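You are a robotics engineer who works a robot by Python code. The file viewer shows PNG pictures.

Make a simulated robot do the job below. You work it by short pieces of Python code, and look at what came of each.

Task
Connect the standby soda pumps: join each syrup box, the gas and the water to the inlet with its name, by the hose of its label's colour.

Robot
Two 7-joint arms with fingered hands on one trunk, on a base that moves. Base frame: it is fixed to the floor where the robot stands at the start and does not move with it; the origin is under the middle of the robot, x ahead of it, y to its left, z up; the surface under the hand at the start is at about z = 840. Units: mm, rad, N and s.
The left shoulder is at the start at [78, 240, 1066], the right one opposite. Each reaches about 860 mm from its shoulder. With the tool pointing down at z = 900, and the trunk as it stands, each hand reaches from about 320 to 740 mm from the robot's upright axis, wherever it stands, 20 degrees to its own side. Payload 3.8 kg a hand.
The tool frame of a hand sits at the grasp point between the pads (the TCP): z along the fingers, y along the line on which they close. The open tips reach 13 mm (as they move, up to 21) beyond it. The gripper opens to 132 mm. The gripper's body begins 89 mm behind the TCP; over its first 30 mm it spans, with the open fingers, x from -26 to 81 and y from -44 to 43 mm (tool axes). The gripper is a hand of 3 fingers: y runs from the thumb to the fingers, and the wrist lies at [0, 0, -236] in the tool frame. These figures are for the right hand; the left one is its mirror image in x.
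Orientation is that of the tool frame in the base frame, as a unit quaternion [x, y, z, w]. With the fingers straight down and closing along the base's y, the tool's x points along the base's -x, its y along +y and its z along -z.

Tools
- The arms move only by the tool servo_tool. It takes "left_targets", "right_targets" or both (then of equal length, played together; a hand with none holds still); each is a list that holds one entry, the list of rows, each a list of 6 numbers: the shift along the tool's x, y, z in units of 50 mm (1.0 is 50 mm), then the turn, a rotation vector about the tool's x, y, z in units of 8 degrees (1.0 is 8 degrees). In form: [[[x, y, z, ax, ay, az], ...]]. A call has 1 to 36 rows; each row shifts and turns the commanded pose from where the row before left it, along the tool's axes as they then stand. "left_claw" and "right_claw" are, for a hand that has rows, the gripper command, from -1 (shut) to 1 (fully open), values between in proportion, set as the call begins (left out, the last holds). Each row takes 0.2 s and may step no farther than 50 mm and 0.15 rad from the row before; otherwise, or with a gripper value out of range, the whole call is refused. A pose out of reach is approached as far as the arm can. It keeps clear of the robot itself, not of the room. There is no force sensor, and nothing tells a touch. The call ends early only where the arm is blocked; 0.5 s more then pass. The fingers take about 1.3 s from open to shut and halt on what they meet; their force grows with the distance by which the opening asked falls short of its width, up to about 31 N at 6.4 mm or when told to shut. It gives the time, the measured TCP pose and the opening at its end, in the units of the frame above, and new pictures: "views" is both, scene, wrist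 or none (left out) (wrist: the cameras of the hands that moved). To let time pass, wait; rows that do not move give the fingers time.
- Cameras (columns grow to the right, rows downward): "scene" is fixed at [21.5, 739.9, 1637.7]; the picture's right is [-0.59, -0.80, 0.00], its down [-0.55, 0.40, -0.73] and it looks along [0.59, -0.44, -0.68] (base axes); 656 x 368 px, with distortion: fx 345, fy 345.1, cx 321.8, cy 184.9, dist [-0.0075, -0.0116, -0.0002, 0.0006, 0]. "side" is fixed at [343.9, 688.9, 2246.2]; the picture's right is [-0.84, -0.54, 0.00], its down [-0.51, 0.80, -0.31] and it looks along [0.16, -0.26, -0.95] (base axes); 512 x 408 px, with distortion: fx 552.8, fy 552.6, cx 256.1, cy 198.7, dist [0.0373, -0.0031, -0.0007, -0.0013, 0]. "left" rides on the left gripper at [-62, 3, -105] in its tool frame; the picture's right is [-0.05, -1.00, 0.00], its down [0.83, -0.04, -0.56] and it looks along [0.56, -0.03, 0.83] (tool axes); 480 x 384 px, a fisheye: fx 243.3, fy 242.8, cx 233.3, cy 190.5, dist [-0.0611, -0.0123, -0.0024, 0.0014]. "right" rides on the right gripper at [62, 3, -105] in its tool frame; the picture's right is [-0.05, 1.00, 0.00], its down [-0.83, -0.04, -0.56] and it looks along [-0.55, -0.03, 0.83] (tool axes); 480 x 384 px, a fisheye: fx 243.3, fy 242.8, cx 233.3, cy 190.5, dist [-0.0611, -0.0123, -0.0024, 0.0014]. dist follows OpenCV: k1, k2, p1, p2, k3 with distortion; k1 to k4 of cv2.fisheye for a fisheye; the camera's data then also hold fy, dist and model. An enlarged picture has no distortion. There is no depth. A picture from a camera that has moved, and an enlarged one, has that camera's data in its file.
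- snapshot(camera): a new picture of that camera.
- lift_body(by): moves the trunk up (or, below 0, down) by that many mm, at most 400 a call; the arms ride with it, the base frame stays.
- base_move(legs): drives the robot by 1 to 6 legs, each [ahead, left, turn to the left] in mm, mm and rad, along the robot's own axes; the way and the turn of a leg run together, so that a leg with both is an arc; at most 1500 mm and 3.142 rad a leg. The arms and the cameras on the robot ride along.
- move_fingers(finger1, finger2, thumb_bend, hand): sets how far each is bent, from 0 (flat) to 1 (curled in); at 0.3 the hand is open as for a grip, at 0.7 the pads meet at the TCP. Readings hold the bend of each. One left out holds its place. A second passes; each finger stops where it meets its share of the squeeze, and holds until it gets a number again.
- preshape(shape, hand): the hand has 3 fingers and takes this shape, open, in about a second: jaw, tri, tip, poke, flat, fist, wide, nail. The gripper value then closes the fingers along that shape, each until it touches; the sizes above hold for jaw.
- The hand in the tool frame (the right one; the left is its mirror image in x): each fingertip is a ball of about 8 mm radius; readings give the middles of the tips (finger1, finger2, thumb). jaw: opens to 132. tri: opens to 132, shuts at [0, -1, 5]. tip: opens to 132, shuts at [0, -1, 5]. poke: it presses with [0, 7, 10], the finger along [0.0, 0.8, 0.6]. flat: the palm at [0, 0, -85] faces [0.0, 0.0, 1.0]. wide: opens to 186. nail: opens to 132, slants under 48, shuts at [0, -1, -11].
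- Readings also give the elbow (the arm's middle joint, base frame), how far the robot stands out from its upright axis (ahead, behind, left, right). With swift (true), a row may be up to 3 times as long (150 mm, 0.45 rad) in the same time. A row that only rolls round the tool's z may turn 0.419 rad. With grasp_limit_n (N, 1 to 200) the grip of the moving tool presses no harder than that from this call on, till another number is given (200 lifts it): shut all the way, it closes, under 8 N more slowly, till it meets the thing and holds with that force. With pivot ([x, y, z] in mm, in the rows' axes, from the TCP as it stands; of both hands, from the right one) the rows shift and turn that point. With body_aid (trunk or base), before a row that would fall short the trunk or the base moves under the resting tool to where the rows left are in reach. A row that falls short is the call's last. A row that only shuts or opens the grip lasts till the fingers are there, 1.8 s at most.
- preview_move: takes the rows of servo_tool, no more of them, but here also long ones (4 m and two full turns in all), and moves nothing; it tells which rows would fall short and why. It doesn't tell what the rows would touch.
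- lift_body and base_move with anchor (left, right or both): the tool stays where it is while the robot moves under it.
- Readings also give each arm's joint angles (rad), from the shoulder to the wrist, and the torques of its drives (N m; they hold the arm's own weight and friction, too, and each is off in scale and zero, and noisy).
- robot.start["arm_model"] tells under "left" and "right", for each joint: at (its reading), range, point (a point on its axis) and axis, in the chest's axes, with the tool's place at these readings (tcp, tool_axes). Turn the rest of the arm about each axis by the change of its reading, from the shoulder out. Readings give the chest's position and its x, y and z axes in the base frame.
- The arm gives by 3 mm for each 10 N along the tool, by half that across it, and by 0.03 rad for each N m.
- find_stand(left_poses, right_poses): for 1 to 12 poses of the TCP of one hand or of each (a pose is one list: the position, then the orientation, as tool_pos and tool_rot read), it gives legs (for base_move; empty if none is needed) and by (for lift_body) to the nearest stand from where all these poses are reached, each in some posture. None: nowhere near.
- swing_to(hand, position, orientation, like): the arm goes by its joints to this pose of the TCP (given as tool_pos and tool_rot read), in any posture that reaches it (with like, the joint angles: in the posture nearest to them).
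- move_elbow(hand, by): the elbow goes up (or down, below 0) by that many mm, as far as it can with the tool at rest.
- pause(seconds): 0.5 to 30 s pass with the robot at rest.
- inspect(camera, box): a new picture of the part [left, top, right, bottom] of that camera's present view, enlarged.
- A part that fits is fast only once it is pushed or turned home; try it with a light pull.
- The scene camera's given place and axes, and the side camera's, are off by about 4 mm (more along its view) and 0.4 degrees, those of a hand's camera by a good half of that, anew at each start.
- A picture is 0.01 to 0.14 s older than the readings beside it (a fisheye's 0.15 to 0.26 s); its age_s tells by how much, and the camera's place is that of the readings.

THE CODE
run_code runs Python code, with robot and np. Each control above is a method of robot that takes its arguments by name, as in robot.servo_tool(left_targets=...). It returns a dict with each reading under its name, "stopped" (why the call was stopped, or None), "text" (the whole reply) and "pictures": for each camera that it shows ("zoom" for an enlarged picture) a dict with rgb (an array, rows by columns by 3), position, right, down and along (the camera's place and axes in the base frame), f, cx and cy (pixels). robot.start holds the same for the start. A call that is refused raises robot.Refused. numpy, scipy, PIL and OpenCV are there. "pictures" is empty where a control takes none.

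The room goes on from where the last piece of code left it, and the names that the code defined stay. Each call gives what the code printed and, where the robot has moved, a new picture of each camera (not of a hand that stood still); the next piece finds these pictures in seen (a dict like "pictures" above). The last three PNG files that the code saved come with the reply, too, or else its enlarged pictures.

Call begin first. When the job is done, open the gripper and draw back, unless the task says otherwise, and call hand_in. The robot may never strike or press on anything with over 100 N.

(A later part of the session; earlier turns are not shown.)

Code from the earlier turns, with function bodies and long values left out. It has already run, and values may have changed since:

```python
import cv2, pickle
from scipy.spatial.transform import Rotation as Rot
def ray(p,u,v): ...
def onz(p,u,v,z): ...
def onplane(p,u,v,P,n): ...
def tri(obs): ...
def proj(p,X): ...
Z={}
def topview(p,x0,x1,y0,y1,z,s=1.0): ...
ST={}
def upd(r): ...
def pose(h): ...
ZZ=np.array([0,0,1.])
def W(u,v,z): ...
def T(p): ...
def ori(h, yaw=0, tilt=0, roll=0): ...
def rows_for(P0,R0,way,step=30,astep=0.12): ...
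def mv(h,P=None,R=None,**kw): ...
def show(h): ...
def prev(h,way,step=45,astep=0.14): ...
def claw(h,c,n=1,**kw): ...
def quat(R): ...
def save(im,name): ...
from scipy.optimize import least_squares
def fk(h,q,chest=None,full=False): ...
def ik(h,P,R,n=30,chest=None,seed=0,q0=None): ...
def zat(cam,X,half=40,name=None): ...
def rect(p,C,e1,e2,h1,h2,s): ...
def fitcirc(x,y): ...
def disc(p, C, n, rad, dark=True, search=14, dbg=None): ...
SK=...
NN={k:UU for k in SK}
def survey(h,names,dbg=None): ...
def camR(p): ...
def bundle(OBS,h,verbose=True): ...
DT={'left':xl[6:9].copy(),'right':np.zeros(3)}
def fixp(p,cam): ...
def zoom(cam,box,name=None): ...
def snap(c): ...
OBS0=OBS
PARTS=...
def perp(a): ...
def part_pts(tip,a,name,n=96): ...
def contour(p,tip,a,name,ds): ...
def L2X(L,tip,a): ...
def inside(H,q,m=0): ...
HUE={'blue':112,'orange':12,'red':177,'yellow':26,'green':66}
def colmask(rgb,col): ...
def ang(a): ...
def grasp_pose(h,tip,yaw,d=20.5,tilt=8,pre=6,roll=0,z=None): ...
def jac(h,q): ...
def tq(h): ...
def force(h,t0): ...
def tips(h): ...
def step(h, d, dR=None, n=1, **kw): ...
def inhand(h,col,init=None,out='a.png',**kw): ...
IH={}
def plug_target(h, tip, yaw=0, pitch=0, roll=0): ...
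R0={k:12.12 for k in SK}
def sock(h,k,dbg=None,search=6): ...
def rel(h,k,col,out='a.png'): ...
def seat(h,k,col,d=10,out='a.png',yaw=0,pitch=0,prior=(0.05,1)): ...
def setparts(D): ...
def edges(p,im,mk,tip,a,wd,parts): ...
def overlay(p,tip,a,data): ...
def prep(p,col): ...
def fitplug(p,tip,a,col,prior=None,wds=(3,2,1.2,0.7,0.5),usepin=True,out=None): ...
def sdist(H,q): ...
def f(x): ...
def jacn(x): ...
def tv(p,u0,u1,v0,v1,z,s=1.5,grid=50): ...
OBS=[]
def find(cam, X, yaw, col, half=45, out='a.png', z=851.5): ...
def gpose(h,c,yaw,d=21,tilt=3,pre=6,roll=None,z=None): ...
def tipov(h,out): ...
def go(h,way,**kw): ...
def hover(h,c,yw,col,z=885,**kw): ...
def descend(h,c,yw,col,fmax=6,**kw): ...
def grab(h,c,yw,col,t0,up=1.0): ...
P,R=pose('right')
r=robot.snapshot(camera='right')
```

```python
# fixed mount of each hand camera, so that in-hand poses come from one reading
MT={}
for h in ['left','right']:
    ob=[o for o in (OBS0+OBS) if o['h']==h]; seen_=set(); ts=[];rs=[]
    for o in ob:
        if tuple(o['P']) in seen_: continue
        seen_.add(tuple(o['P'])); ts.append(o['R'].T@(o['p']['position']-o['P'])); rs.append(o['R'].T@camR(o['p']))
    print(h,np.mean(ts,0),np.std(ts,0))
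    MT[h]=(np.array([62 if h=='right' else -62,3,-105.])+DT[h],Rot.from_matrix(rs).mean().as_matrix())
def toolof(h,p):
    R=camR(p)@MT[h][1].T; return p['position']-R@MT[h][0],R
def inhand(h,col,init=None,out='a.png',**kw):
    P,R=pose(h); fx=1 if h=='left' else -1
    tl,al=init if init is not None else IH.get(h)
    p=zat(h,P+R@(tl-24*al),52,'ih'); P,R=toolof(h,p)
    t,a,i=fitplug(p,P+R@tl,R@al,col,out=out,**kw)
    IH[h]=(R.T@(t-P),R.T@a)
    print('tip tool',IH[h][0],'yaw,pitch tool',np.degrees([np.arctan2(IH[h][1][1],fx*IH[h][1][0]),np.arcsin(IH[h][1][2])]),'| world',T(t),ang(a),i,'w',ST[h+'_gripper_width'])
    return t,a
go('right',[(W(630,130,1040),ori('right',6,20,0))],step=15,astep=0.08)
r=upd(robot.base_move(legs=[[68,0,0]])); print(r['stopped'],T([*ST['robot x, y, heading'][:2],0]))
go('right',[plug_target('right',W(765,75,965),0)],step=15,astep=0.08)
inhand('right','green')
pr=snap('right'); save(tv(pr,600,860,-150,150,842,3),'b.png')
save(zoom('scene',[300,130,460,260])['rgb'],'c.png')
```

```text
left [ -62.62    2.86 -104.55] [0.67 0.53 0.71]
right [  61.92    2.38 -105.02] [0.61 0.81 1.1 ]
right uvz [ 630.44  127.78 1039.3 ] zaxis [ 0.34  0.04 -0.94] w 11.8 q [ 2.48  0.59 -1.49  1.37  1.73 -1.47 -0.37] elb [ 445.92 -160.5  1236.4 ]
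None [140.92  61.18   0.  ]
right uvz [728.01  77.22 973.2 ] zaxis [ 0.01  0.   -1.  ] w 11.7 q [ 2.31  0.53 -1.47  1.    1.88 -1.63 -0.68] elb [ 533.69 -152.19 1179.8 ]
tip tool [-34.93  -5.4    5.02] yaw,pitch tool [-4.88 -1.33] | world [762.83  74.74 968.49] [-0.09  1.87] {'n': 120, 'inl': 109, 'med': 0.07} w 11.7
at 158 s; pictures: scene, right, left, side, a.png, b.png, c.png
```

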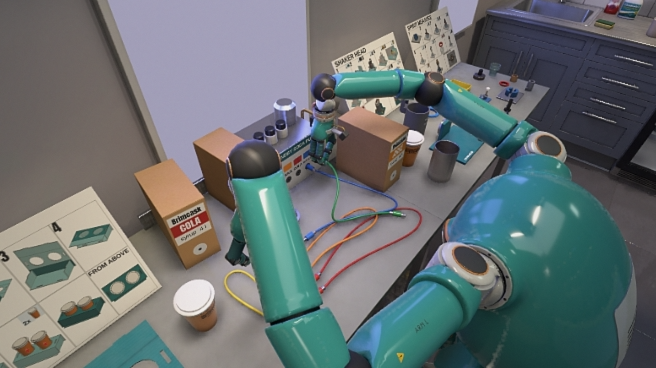

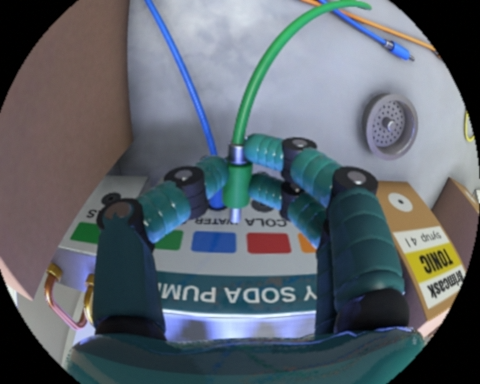

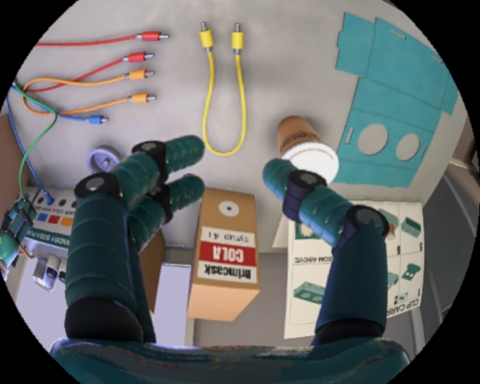

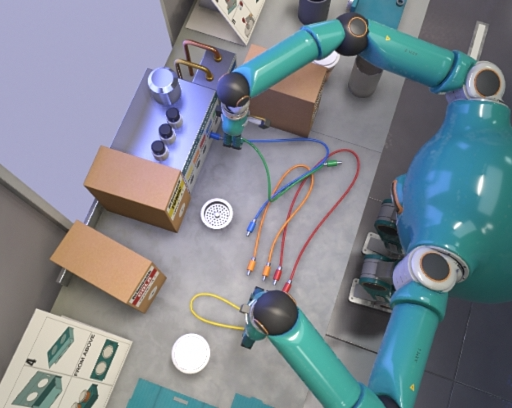

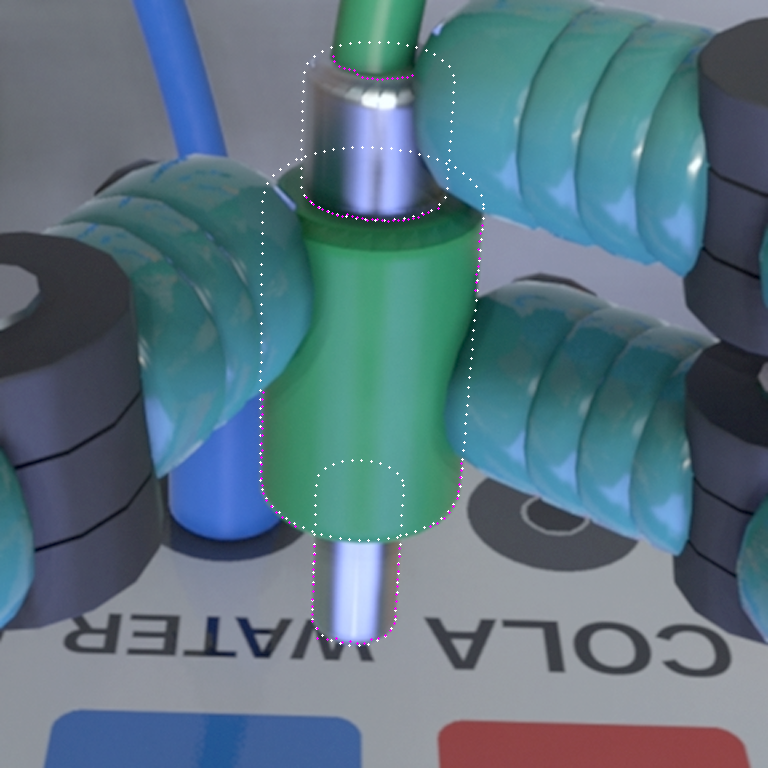

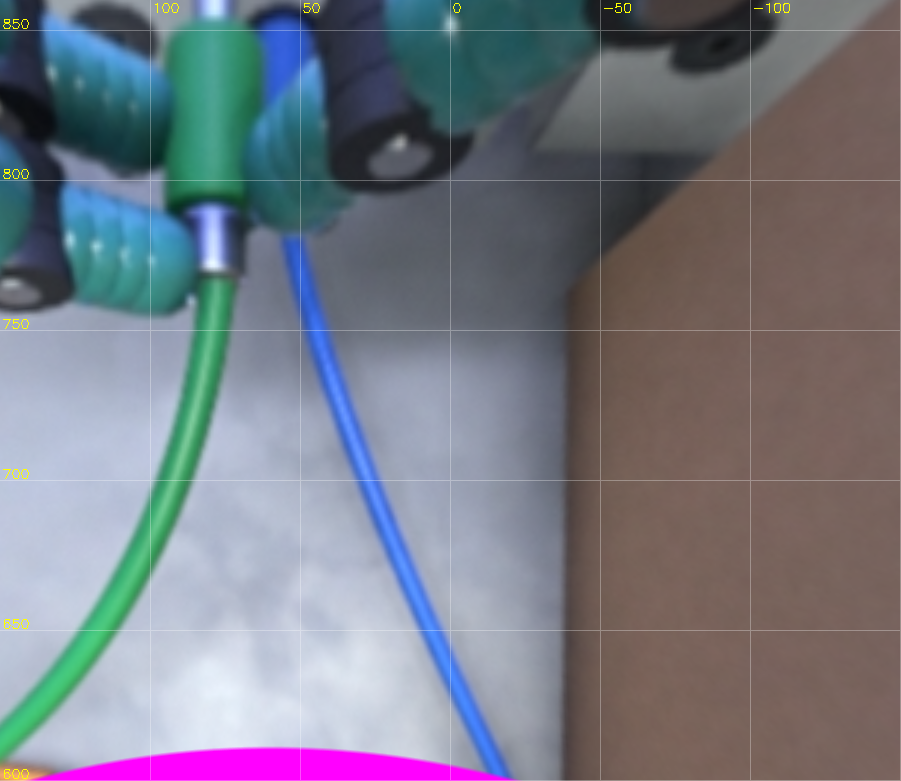

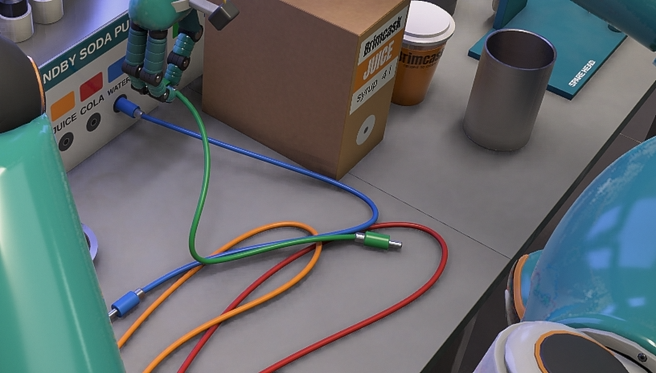

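```python
def comp(k,d): n=NN[k]; e=np.cross(ZZ,n); return np.array([d@n,d@e,d[2]])
def vec(k,a,b,c): n=NN[k]; return a*n+b*np.cross(ZZ,n)+c*ZZ
def relm(h,k,col,out='a.png',**kw):
    t,a=inhand(h,col,out=out,**kw); p=Z['ih']
    X,f=sock(h,k); ps=Z['sk']
    # express the socket in the first picture's frame (same true pose, other reading)
    X=p['position']+camR(p)@(camR(ps).T@(X-ps['position']))
    d=comp(k,t-X); an=ang(a)-[ang(NN[k])[0],0]
    print('  socket',k,T(X),'r',round(f['r'],2),'n',f['n'],'| tip-socket',d,'yaw,pitch',an)
    return d,an,t,X,f
def correct(h,k,d,an,t,want,wyaw=0,wpitch=0,n=1):
    e=np.cross(ZZ,NN[k]); rv=np.radians(wyaw-an[0])*ZZ-np.radians(wpitch-an[1])*e
    if np.linalg.norm(rv)<np.radians(0.7): rv=rv*0
    P=toolof(h,Z['ih'])[0]; dP=vec(k,*(np.array(want)-d))+(Rot.from_rotvec(rv).apply(P-t)-(P-t))
    step(h,dP,rv,n=n)
SK['gas']=W(812.7,15,892)
go('right',[plug_target('right',W(790,35,945),0,3,-5),plug_target('right',SK['gas']+W(-9,3,22),0,3,-5)],step=12)
t0=tq('right')
go('right',[plug_target('right',SK['gas']+W(-9,0,0),0,3,-5)],step=8); print(force('right',t0))
d,an,t,X,f=relm('right','gas','green')
```

```text
right uvz [766.75  20.13 918.8 ] zaxis [ 0.03 -0.09 -1.  ] w 11.7 q [ 2.21  0.55 -1.54  0.94  1.78 -1.59 -0.8 ] elb [ 544.03 -162.15 1159.4 ]
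right uvz [769.14  19.38 896.2 ] zaxis [ 0.03 -0.09 -1.  ] w 11.7 q [ 2.17  0.54 -1.54  0.94  1.76 -1.56 -0.8 ] elb [ 545.96 -165.36 1140.9 ]
[ 0.41  0.27 -1.38]
tip tool [-34.47  -5.42   4.64] yaw,pitch tool [-4.98 -0.65] | world [805.08  15.81 893.81] [-0.05  2.44] {'n': 146, 'inl': 106, 'med': 0.068} w 11.7
  socket gas [812.33  14.29 889.59] r 12.24 n 107 | tip-socket [-7.26  1.52  4.22] yaw,pitch [-0.05  2.44]
at 161 s; pictures: scene, right, side, a.png
```

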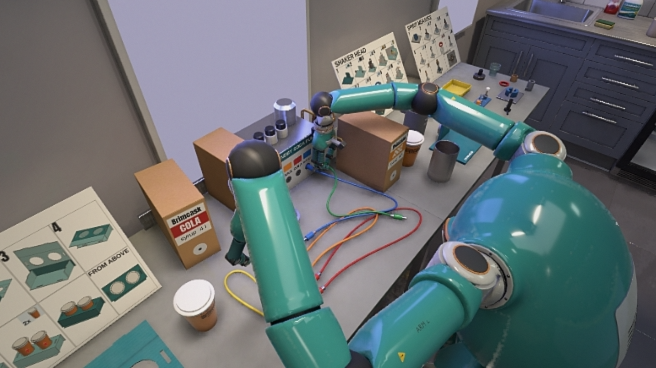

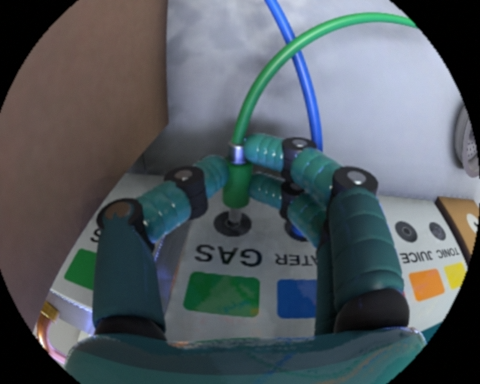

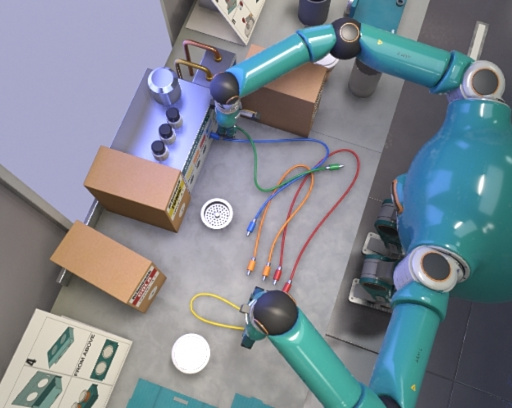

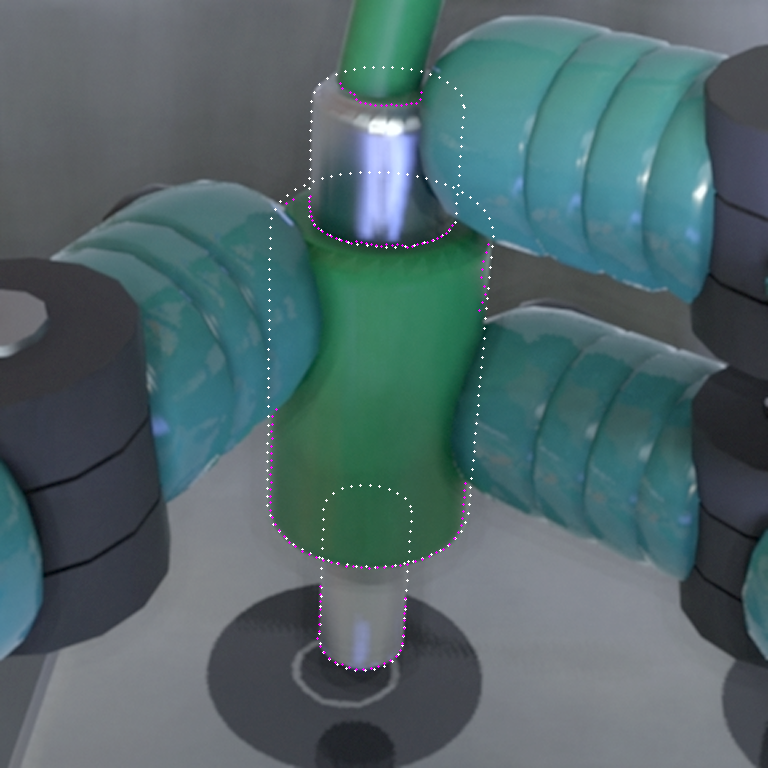

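```python
correct('right','gas',d,an,t,(-3.5,0,0),0,2.5)
d,an,t,X,f=relm('right','gas','green'); print(force('right',t0))
save(cv2.resize(Z['sk']['rgb'],None,fx=1.5,fy=1.5),'b.png')
```

```text
tip tool [-34.98  -5.41   4.87] yaw,pitch tool [-5.01 -1.43] | world [807.89  13.42 887.45] [-0.03  3.09] {'n': 151, 'inl': 107, 'med': 0.065} w 11.7
  socket gas [810.93  14.47 888.52] r 12.41 n 107 | tip-socket [-3.04 -1.06 -1.07] yaw,pitch [-0.03  3.09]
[ 0.14  0.4  -0.98]
at 162 s; pictures: scene, right, side, a.png, b.png
```

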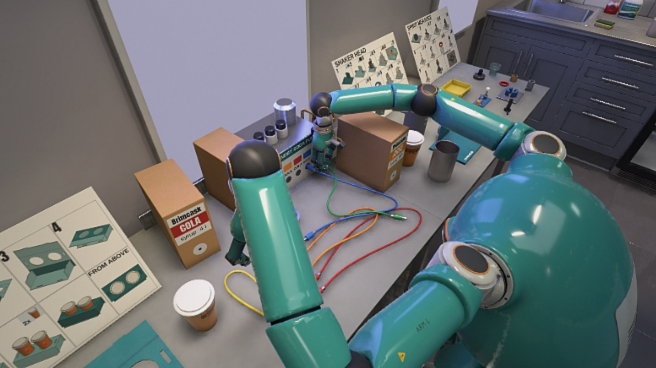

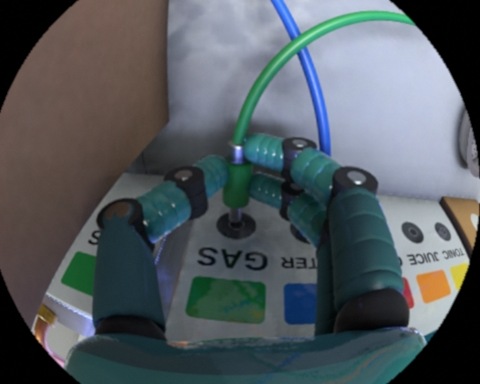

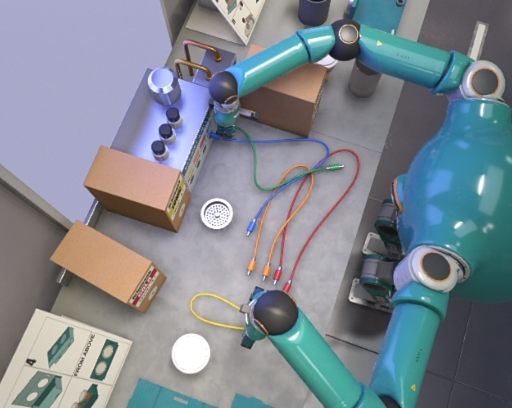

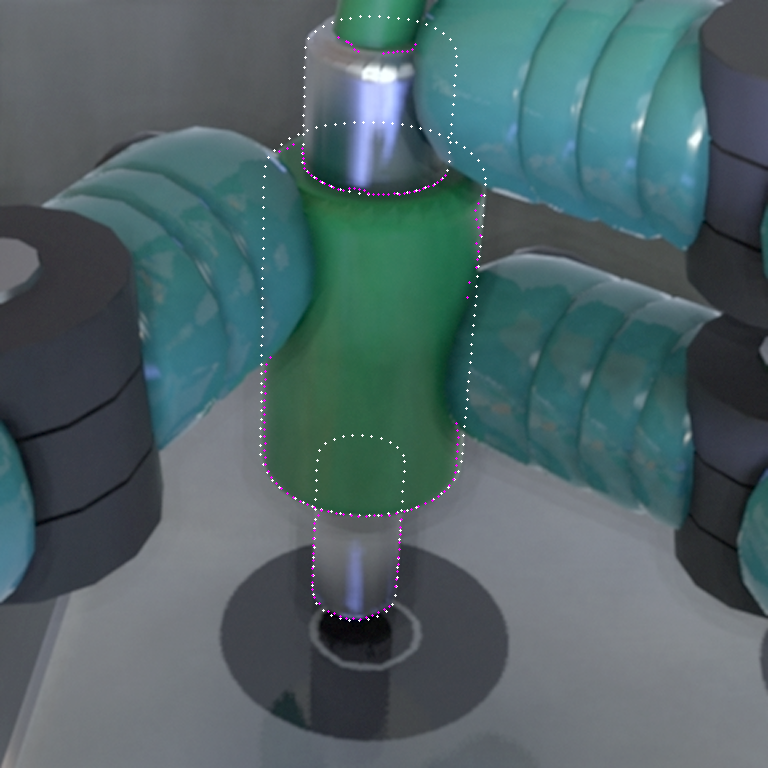

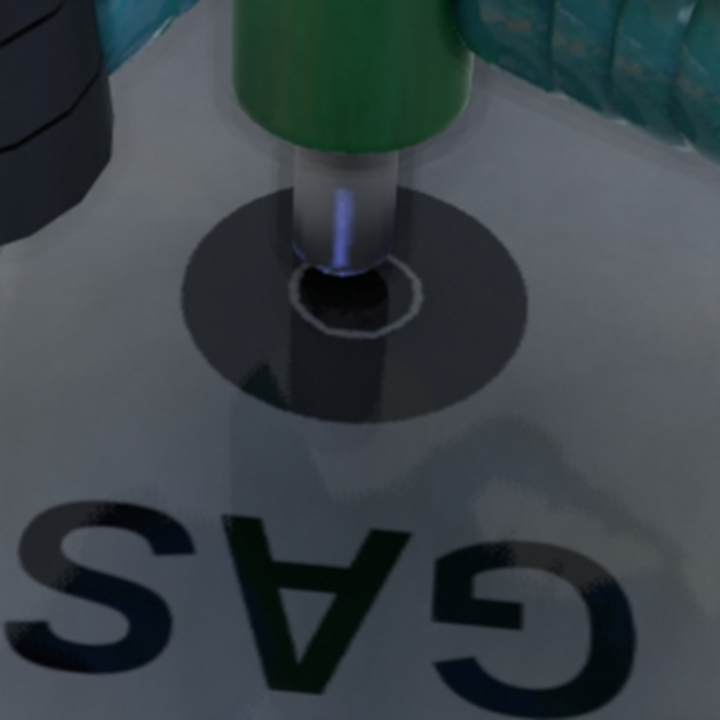

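```python
step('right',W(0.8,0.8,1.4))
d,an,t,X,f=relm('right','gas','green'); print(force('right',t0))
save(cv2.resize(Z['sk']['rgb'],None,fx=1.5,fy=1.5),'a.png')
```

```text
tip tool [-36.32  -5.56   5.88] yaw,pitch tool [-5.15 -3.42] | world [811.55  14.34 889.4 ] [0.11 5.19] {'n': 145, 'inl': 94, 'med': 0.065} w 11.7
  socket gas [812.59  14.93 890.56] r 12.21 n 107 | tip-socket [-1.04 -0.59 -1.16] yaw,pitch [0.11 5.19]
[-0.06  0.37 -0.44]
at 162 s; pictures: scene, side, a.png
```

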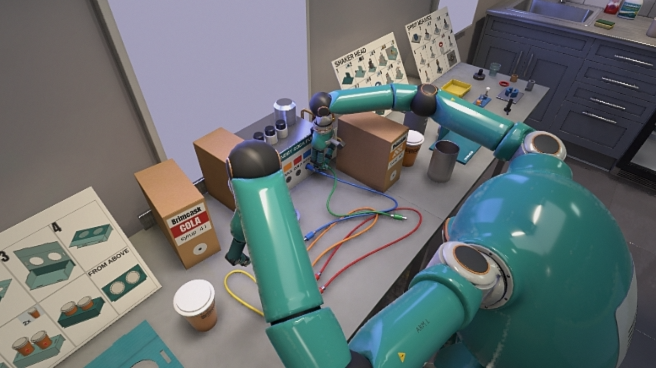

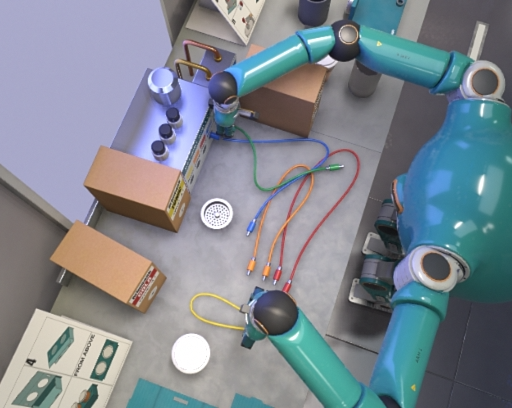

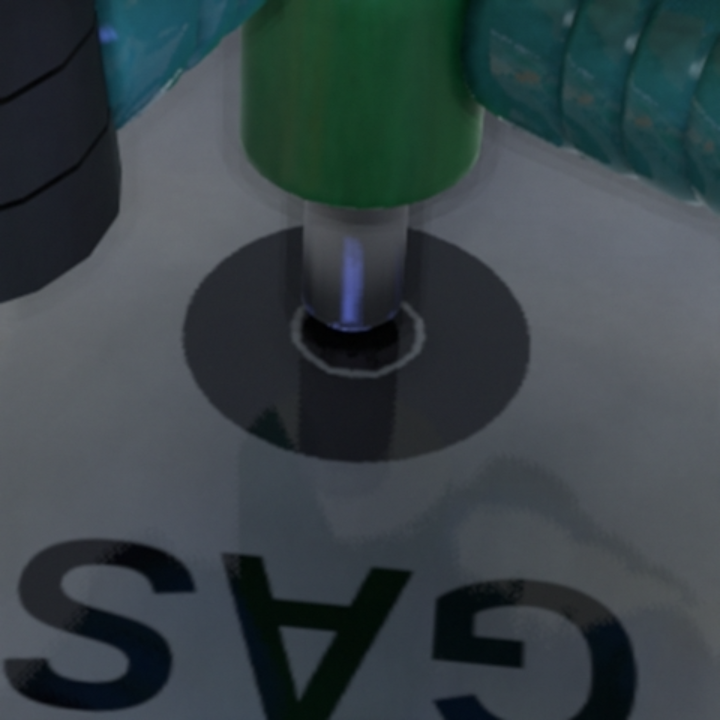

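```python
def feed(h,k,t0,steps,fmax=6,half=48,back=10):
    ims=[]
    for s_ in steps:
        step(h,vec(k,*s_)); F=comp(k,W(*force(h,t0))); print(T(pose(h)[0]),'F',F,'w',ST[h+'_gripper_width'])
        ims.append((255*(zat(h,SK[k]-back*NN[k],half)['rgb']/255.)**0.7).astype(np.uint8))
        if F[0]>fmax: break
    save(np.hstack(ims[-4:]),'b.png'); return F
SK['gas']=W(812.3,14.6,890)
t0=tq('right')
F=feed('right','gas',t0,[(0,0.4,1.3),(2.5,0,0),(2.5,0,0),(2.5,0,0)],fmax=4)
```

```text
[773.61  17.84 894.7 ] F [ 0.06 -0.25  0.44] w 11.7
[776.5   17.49 894.8 ] F [ 0.37 -0.1  -0.27] w 11.7
[778.34  18.81 894.7 ] F [ 2.47 -0.39 -0.55] w 11.7
[781.56  18.07 894.5 ] F [ 5.3   0.39 -0.76] w 11.7
at 164 s; pictures: scene, right, side, b.png
```

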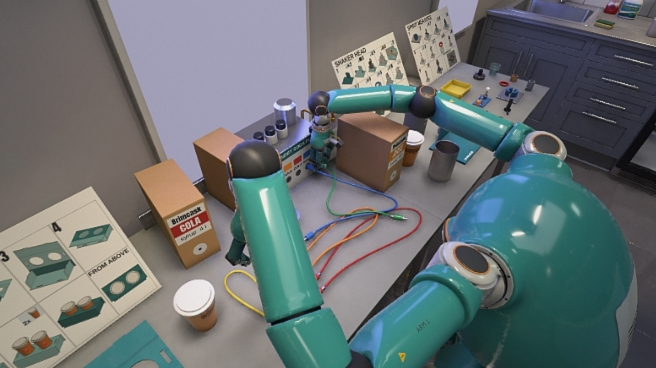

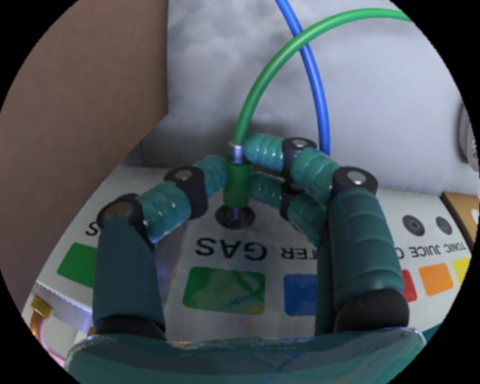

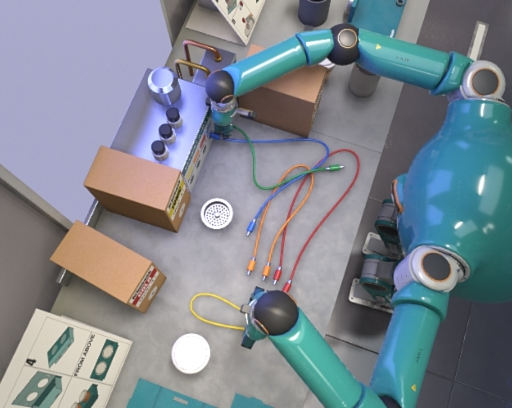

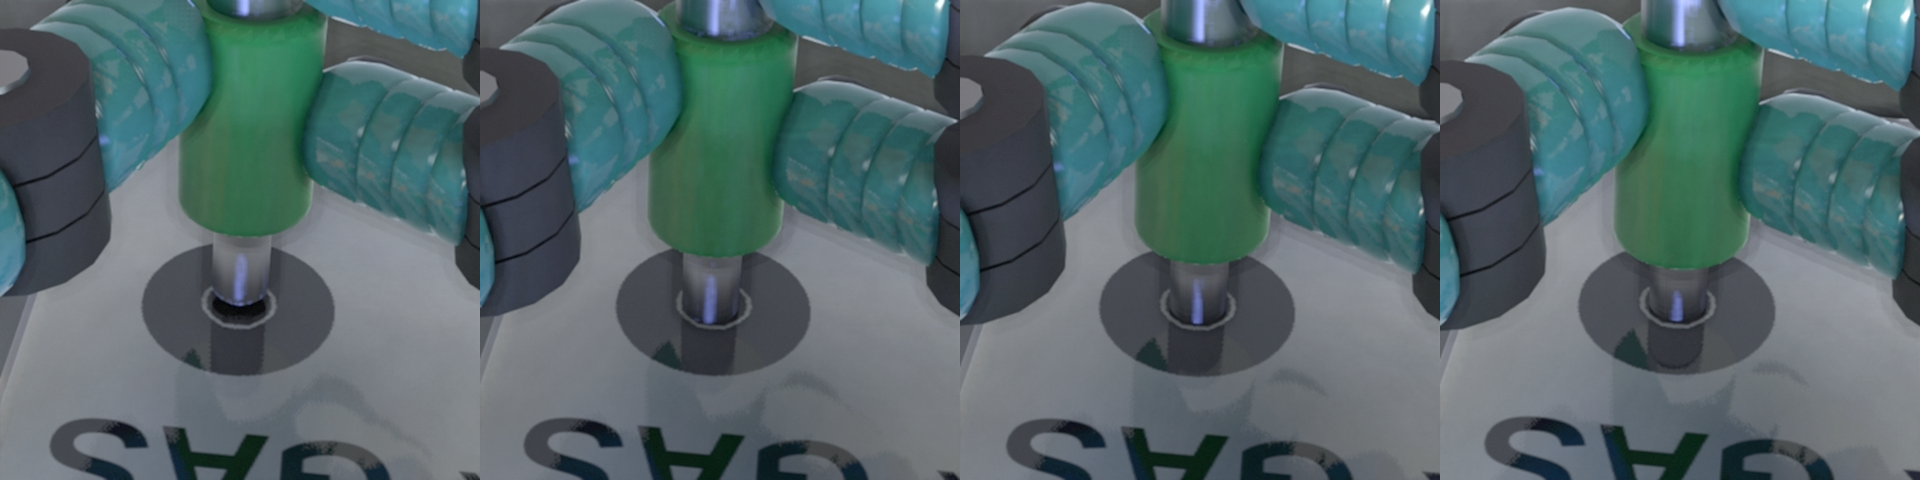

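```python
def wrench(h,t0):
    J=jac(h,ST[h+'_joint angles']); w=np.array([.25,.25,.4,.5,1.5,1.5,3]); A=np.vstack([J.T*w[:,None]]); x=np.linalg.lstsq(A,(tq(h)-t0)*w,rcond=None)[0]
    return T(x[:3]),T(x[3:])
print(tq('right')-t0,wrench('right',t0))
t,a,X=seat('right','gas','green',4,pitch=3)
zoom('scene',[295,120,355,185],'z'); save(Z['z']['rgb'],'b.png')
```

```text
[ 0.33  0.91 -0.16 -0.94 -0.83  0.95 -0.06] (array([ 4.92,  0.13, -0.75]), array([ 0.05, -0.09,  0.07]))
seat gas X [812.35  14.96 890.53] (np.float64(12.19), 97) tip-socket [3.65 0.49 0.35] yaw,pitch [0.96 5.07] {'n': 113, 'inl': 82, 'med': 0.085}
   fingertips rel. body centre (in,left,up) [[-20.2, 11.8, 0.8], [3.7, 14.1, 0.4], [-6.5, -9.9, 4.7]]
at 164 s; pictures: a.png, b.png
```

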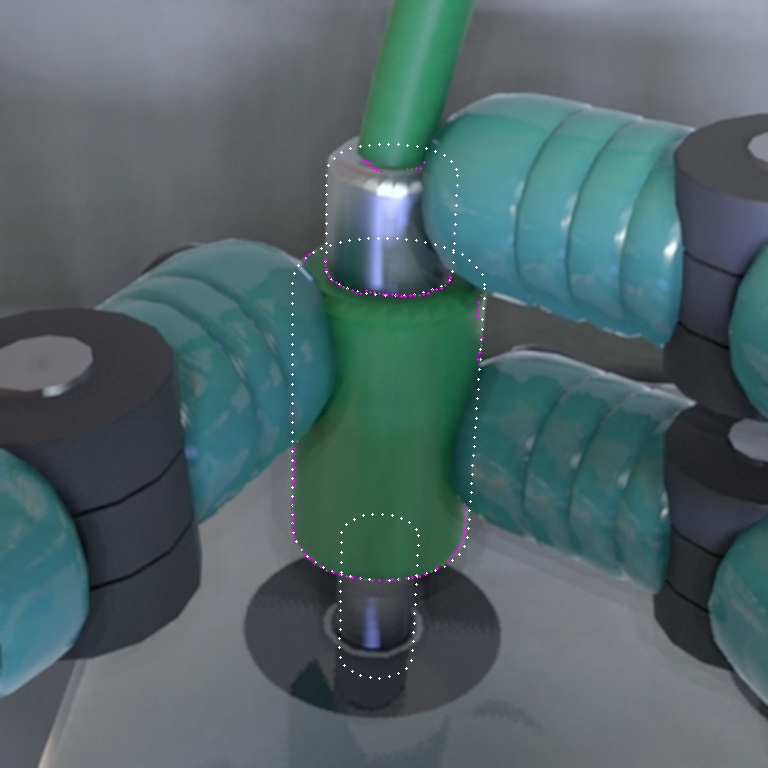

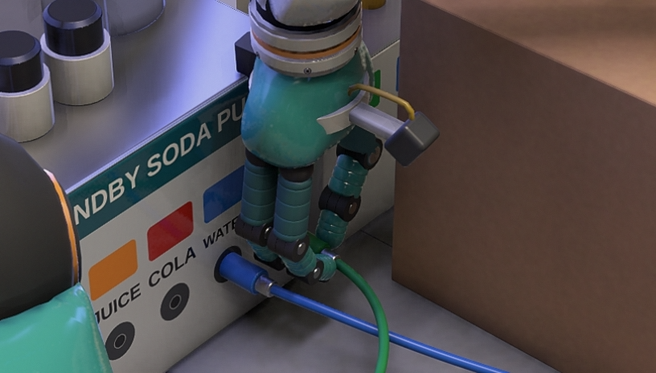

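```python
F=feed('right','gas',t0,[(0,0,1.2),(1.5,0,0.3),(1.5,0,0),(1.5,0,0)],fmax=8)
print(wrench('right',t0))
t,a,X=seat('right','gas','green',7,pitch=3)
```

```text
[781.64  17.95 895.  ] F [ 4.61 -0.06  0.68] w 11.7
[782.38  18.5  894.9 ] F [ 4.16 -0.3  -0.19] w 11.7
[782.72  18.22 895.4 ] F [ 5.7  -0.41  0.08] w 11.7
[783.25  18.71 896.6 ] F [ 6.69 -0.28 -0.35] w 11.7
(array([ 6.02, -0.6 , -0.46]), array([ 0.08, -0.16,  0.03]))
seat gas X [811.66  14.91 889.91] (np.float64(12.29), 89) tip-socket [7.79 0.44 0.73] yaw,pitch [0.93 4.62] {'n': 120, 'inl': 88, 'med': 0.073}
   fingertips rel. body centre (in,left,up) [[-22.0, 12.5, 3.0], [1.9, 14.8, 2.6], [-8.3, -9.1, 6.8]]
at 167 s; pictures: scene, right, side, b.png, a.png
```

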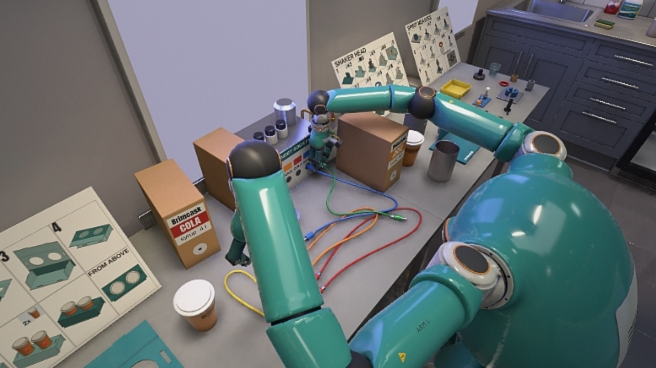

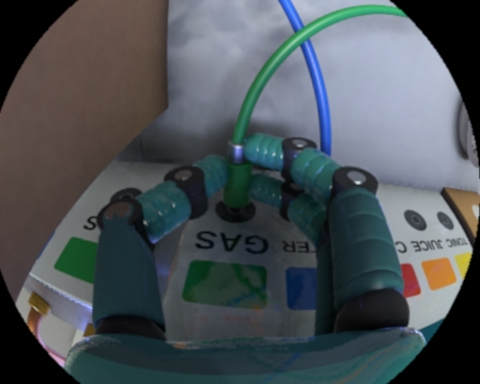

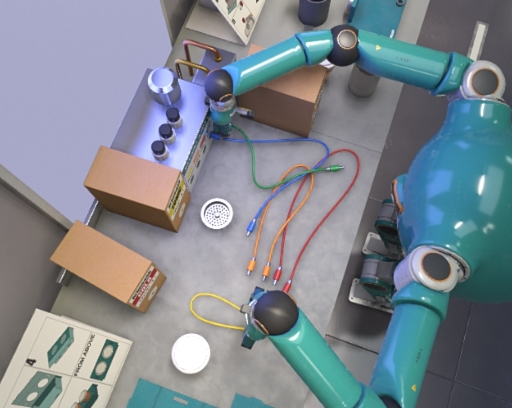

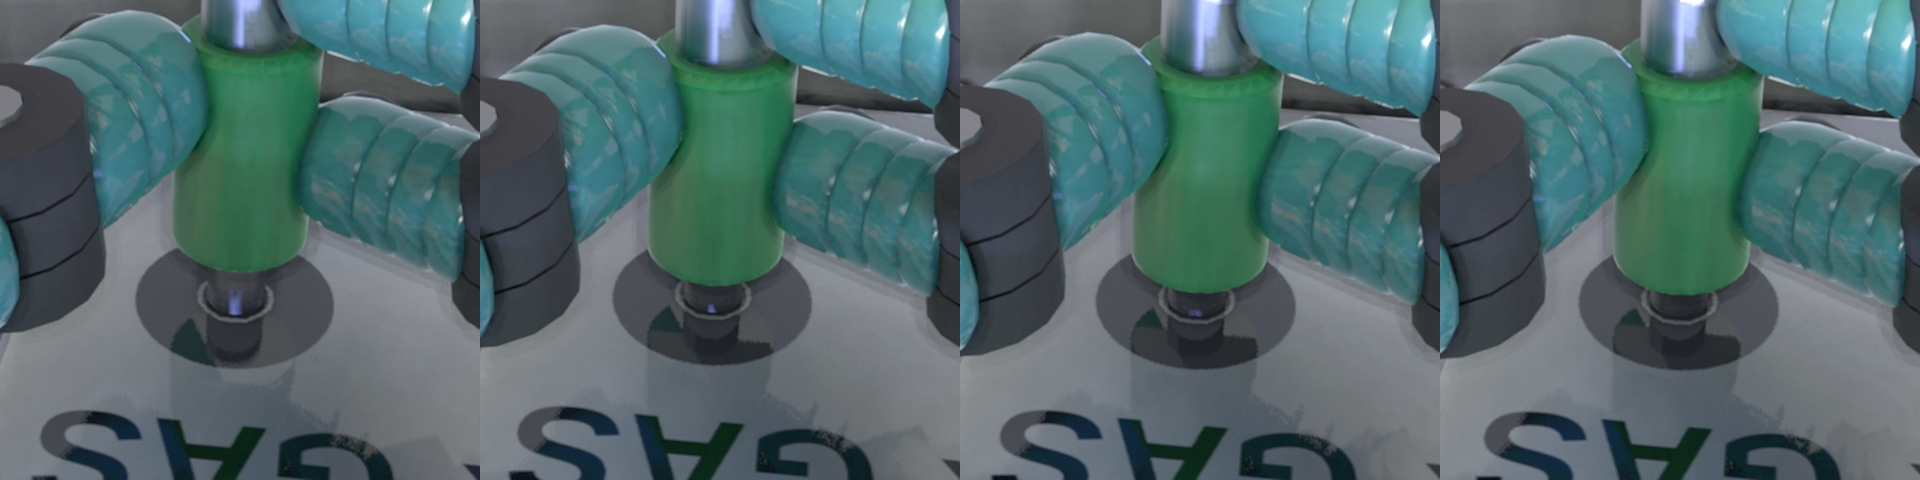

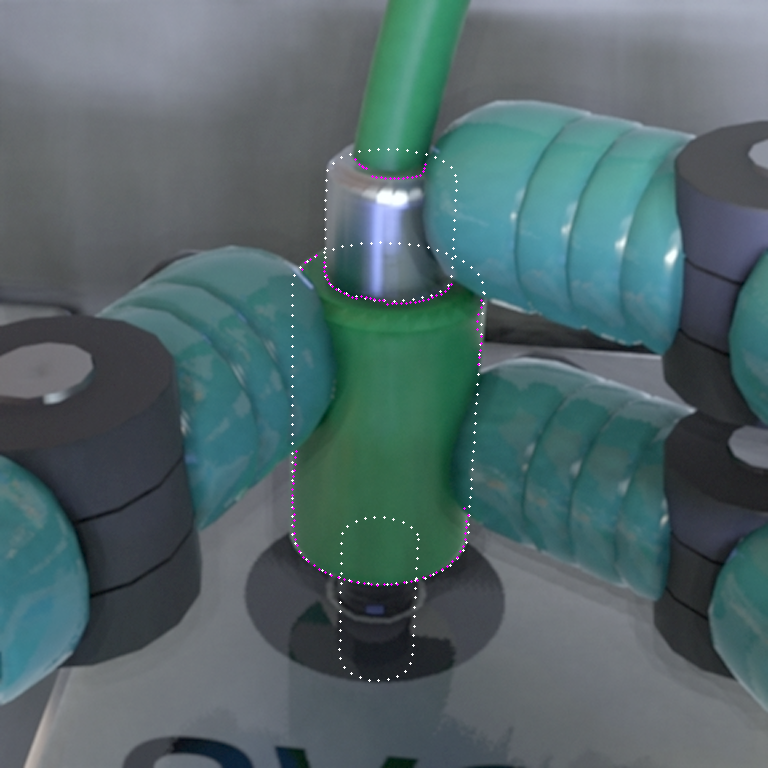

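```python
def regrip_pose(h,k,t,a,tilt=9,roll=0,d=20.5,dz=0.0,pre=5.5):
    # move the open hand so that the fingertips stand at the axis of the plug (t,a measured in picture Z['q'])
    P0,R0=toolof(h,Z['q']); yw=ang(a)[0]
    R=ori(h,yw+(-pre if h=='left' else pre),tilt,roll)
    cc=t-(14+d)*a; P=cc-4.0*R[:,2]+(R[:,2]@a)*4.0*a+dz*ZZ
    ft=np.array(ST[h+'_fingertips']); P=P-R[:,1]*(-1.0)
    dP=P-P0; rv=Rot.from_matrix(R@R0.T).as_rotvec(); print('regrip move',comp(k,dP),np.degrees(T(rv)))
    step(h,dP,rv,n=3)
step('right',vec('gas',-2.5,0,0)); claw('right',-0.66,3)
t,a,X=seat('right','gas','green',7,pitch=3,out='b.png')
regrip_pose('right','gas',t,a,tilt=9,roll=-1)
t,a,X=seat('right','gas','green',7,pitch=3)
```

```text
seat gas X [811.52  15.44 890.14] (np.float64(12.3), 89) tip-socket [10.89 -0.12 -1.43] yaw,pitch [-1.62  7.94] {'n': 166, 'inl': 125, 'med': 0.072}
   fingertips rel. body centre (in,left,up) [[-25.8, 18.1, 4.5], [-1.3, 20.5, 4.7], [-11.4, -19.1, 9.3]]
regrip move [ 4.28 -0.7  -9.13] [ 4.68 -7.19 -0.38]
seat gas X [813.71  15.68 889.61] (np.float64(12.03), 89) tip-socket [ 8.15 -0.02  0.47] yaw,pitch [-1.75  3.65] {'n': 139, 'inl': 108, 'med': 0.039}
   fingertips rel. body centre (in,left,up) [[-19.9, 18.6, -8.7], [3.3, 18.1, -3.5], [-6.9, -19.2, -4.4]]
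at 170 s; pictures: scene, right, side, b.png, a.png
```

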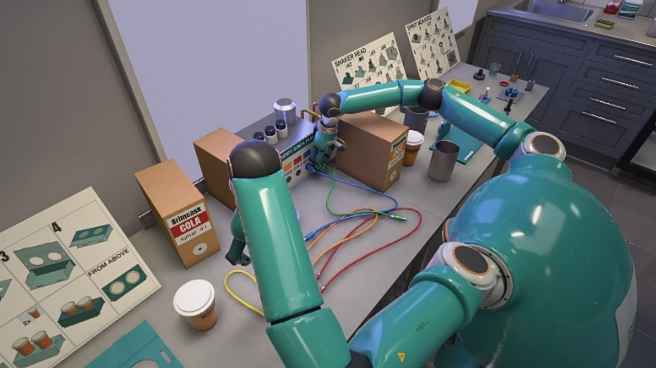

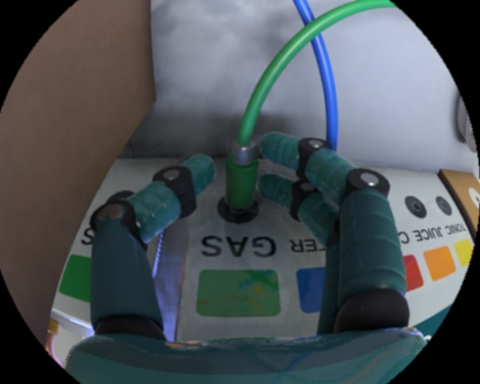

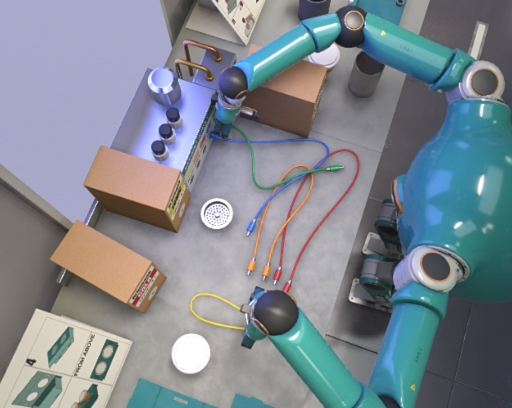

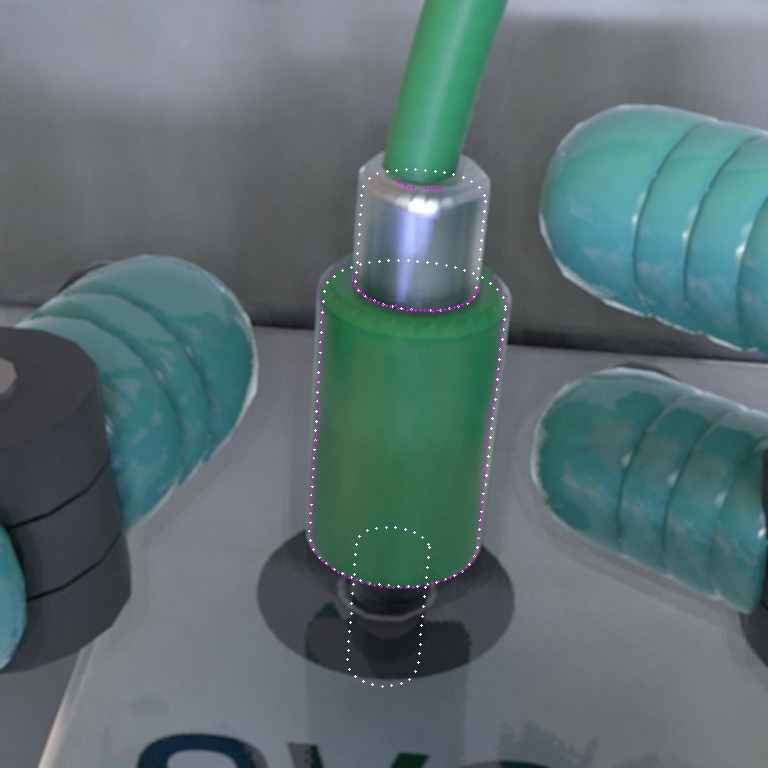

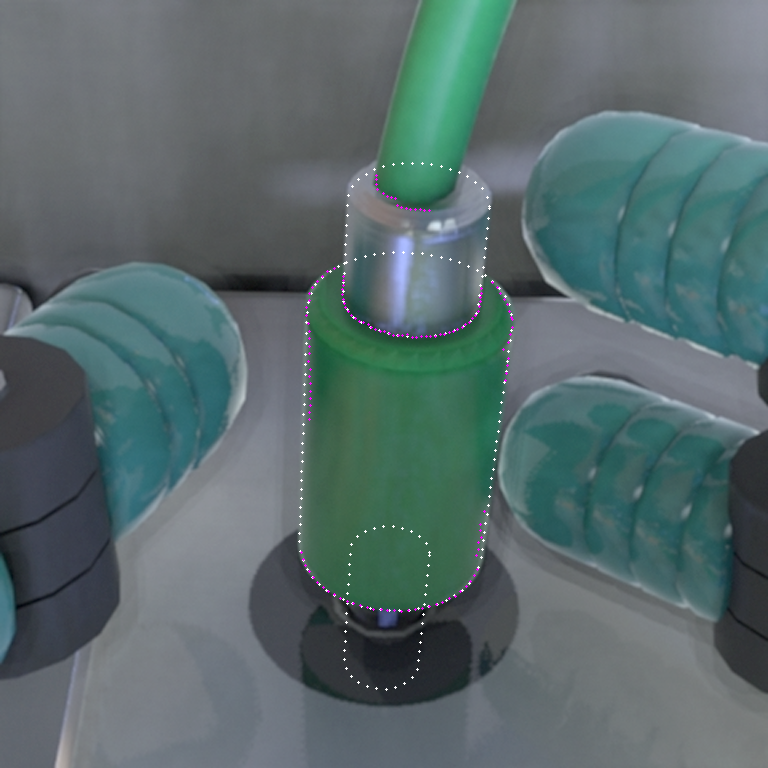

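```python
def colmask(rgb,col):
    hsv=cv2.cvtColor(rgb,cv2.COLOR_RGB2HSV).astype(np.float32)
    dh=np.abs((hsv[...,0]-HUE[col]+90)%180-90)
    return np.clip(((14 if col=='green' else 12)-dh)/4,0,1)*np.clip((hsv[...,1]-35)/40,0,1)*np.clip((hsv[...,2]-15)/15,0,1)
import inspect as _i
def edges(p,im,mk,tip,a,wd,parts):
    sc=p['f']/((tip-20*a-p['position'])@p['along'])
    C={k:contour(p,tip,a,k,(0.6 if k in('body','pin') else 0.4)*sc) for k in PARTS}
    rear=(p['position']-(tip-45*a))@a<0; data=[]
    for k in parts:
        if k=='hose' or (k=='fer' and not rear): continue
        L,nr,H=C[k]; q=proj(p,L2X(L,tip,a)); ok=(q[:,0]>3)&(q[:,1]>3)&(q[:,0]<im.shape[1]-4)&(q[:,1]<im.shape[0]-4)
        if k=='pin': ok&=~inside(C['body'][2],q,0.6*sc)
        elif k=='body': ok&=~inside(C['fer' if rear else 'pin'][2],q,0.5*sc)
        elif k=='fer': ok&=inside(C['body'][2],q,-0.8*sc)
        L,nr,q=L[ok],nr[ok],q[ok]
        if len(L)==0: continue
        w=wd if k!='pin' else min(wd,0.7)
        tt=np.arange(-(w+1.0)*sc,(w+1.0)*sc,0.25); mx=(q[:,:1]+tt*nr[:,:1]).astype(np.float32); my=(q[:,1:]+tt*nr[:,1:]).astype(np.float32)
        pr=cv2.remap(im,mx,my,cv2.INTER_LINEAR); kk=max(3,int(0.8*sc*4)); k2=max(2,int(0.35*sc*4))
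        if k!='pin':
            ch=pr-pr.mean(2,keepdims=True); g=np.linalg.norm(np.gradient(ch,axis=1),axis=2)+(0.9 if k=='body' else 0.25)*np.abs(np.gradient(pr.mean(2),axis=1))
            m=cv2.remap(mk,mx,my,cv2.INTER_LINEAR)
            if k=='fer': mi,mo=np.roll(m,-kk,1),np.roll(m,k2,1)
            else: mi,mo=np.roll(m,kk,1),np.roll(m,-k2,1)
            g=g*np.clip(mi-0.8*mo,0,1)
        else: g=np.linalg.norm(np.gradient(pr,axis=1),axis=2)*np.exp(-0.5*(tt/sc/0.6)**2)
        g=cv2.GaussianBlur(g.astype(np.float32),(15,1),2.5); g[:,:kk]=0; g[:,-kk:]=0
        j=g.argmax(1); st=g.max(1); ok=(st>max(0.17,0.2*np.percentile(st,80)))&(j>kk)&(j<len(tt)-kk-1)
        if ok.any(): data.append((p,L[ok],nr[ok],(q+tt[j][:,None]*nr)[ok],sc,k))
    return data
def fitin(p,X,n,col,d,yaw=0,pitch=0,out=None):
    e=np.cross(ZZ,n); im,mk=prep(p,col); x=np.array([d,yaw,pitch,0,0],float)
    def unp(x):
        a=n+e*np.tan(np.radians(x[1]))+ZZ*np.tan(np.radians(x[2])); a/=np.linalg.norm(a); return X+x[0]*a+x[3]*e+x[4]*ZZ,a
    for wd in (2.5,1.5,0.9,0.6,0.5):
        data=edges(p,im,mk,*unp(x),wd,['body','fer'])
        def f(x):
            t,aa=unp(x); r=np.concatenate([((proj(p,L2X(L,t,aa))-q)*nr).sum(1)/sc for p,L,nr,q,sc,k in data]+[np.zeros(1)])
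            fs=max(0.1,wd/5); r=np.sign(r)*fs*np.sqrt(np.log1p((r/fs)**2))
            return np.concatenate([r,[x[3]*0.8,x[4]*1.5,x[1]*0.02,x[2]*0.02]])
        s=least_squares(f,x,max_nfev=30); x=s.x
    t,a=unp(x); r=s.fun[:-5]
    if out: save(overlay(p,t,a,data),out)
    return t,a,x,dict(n=len(r),inl=int((np.abs(r)<0.12).sum()))
def seat(h,k,col,d=10,out='a.png',yaw=0,pitch=0):
    n=NN[k]; e=np.cross(ZZ,n)
    o=sock(h,k,search=4); good=o and o[1]['n']>30 and abs(o[1]['r']/R0[k]-1)<0.03; ps=Z['sk']
    p=zat(h,SK[k]-(30-d)*n,58,'q')
    X=p['position']+camR(p)@(camR(ps).T@(o[0]-ps['position'])) if good else SK[k]
    best=max([fitin(p,X,n,col,dd,yaw,pitch) for dd in [d-3,d,d+3]],key=lambda b:b[3]['inl'])
    t,a,x,i=fitin(p,X,n,col,*best[2][:3],out=out)
    P,R=toolof(h,p); tp=P+np.array(ST[h+'_fingertips'])@R.T-(t-27*a)
    print('seat',k,'X',T(X),o and (round(float(o[1]['r']),2),o[1]['n']),'DEPTH,yaw,pitch,off',x,i)
    print('   fingertips rel. body centre (in,left,up)',np.round(np.stack([tp@n,tp@e,tp[:,2]],1),1).tolist())
    return t,a,X
step('right',vec('gas',-1,0.3,4.5))
t,a,X=seat('right','gas','green',8,pitch=3,out='c.png'); t0=tq('right')
claw('right',-1,3); print(wrench('right',t0))
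t,a,X=seat('right','gas','green',8,pitch=3)
```

```text
seat gas X [812.59  16.24 891.43] (12.17, 89) DEPTH,yaw,pitch,off [ 8.29 -1.99  3.83  0.22 -0.06] {'n': 163, 'inl': 129}
   fingertips rel. body centre (in,left,up) [[-17.4, 18.8, -6.6], [6.0, 21.5, -1.0], [-4.5, -19.0, -2.3]]
(array([-1.6 , -5.16,  2.38]), array([ 0.79, -0.74,  0.11]))
seat gas X [812.76  14.46 889.25] (12.15, 88) DEPTH,yaw,pitch,off [ 8.03 -1.52  3.34  0.2   0.01] {'n': 139, 'inl': 106}
   fingertips rel. body centre (in,left,up) [[-17.8, 12.2, -4.6], [5.8, 15.3, -1.3], [-4.5, -11.8, -0.1]]
at 172 s; pictures: scene, right, side, c.png, a.png
```

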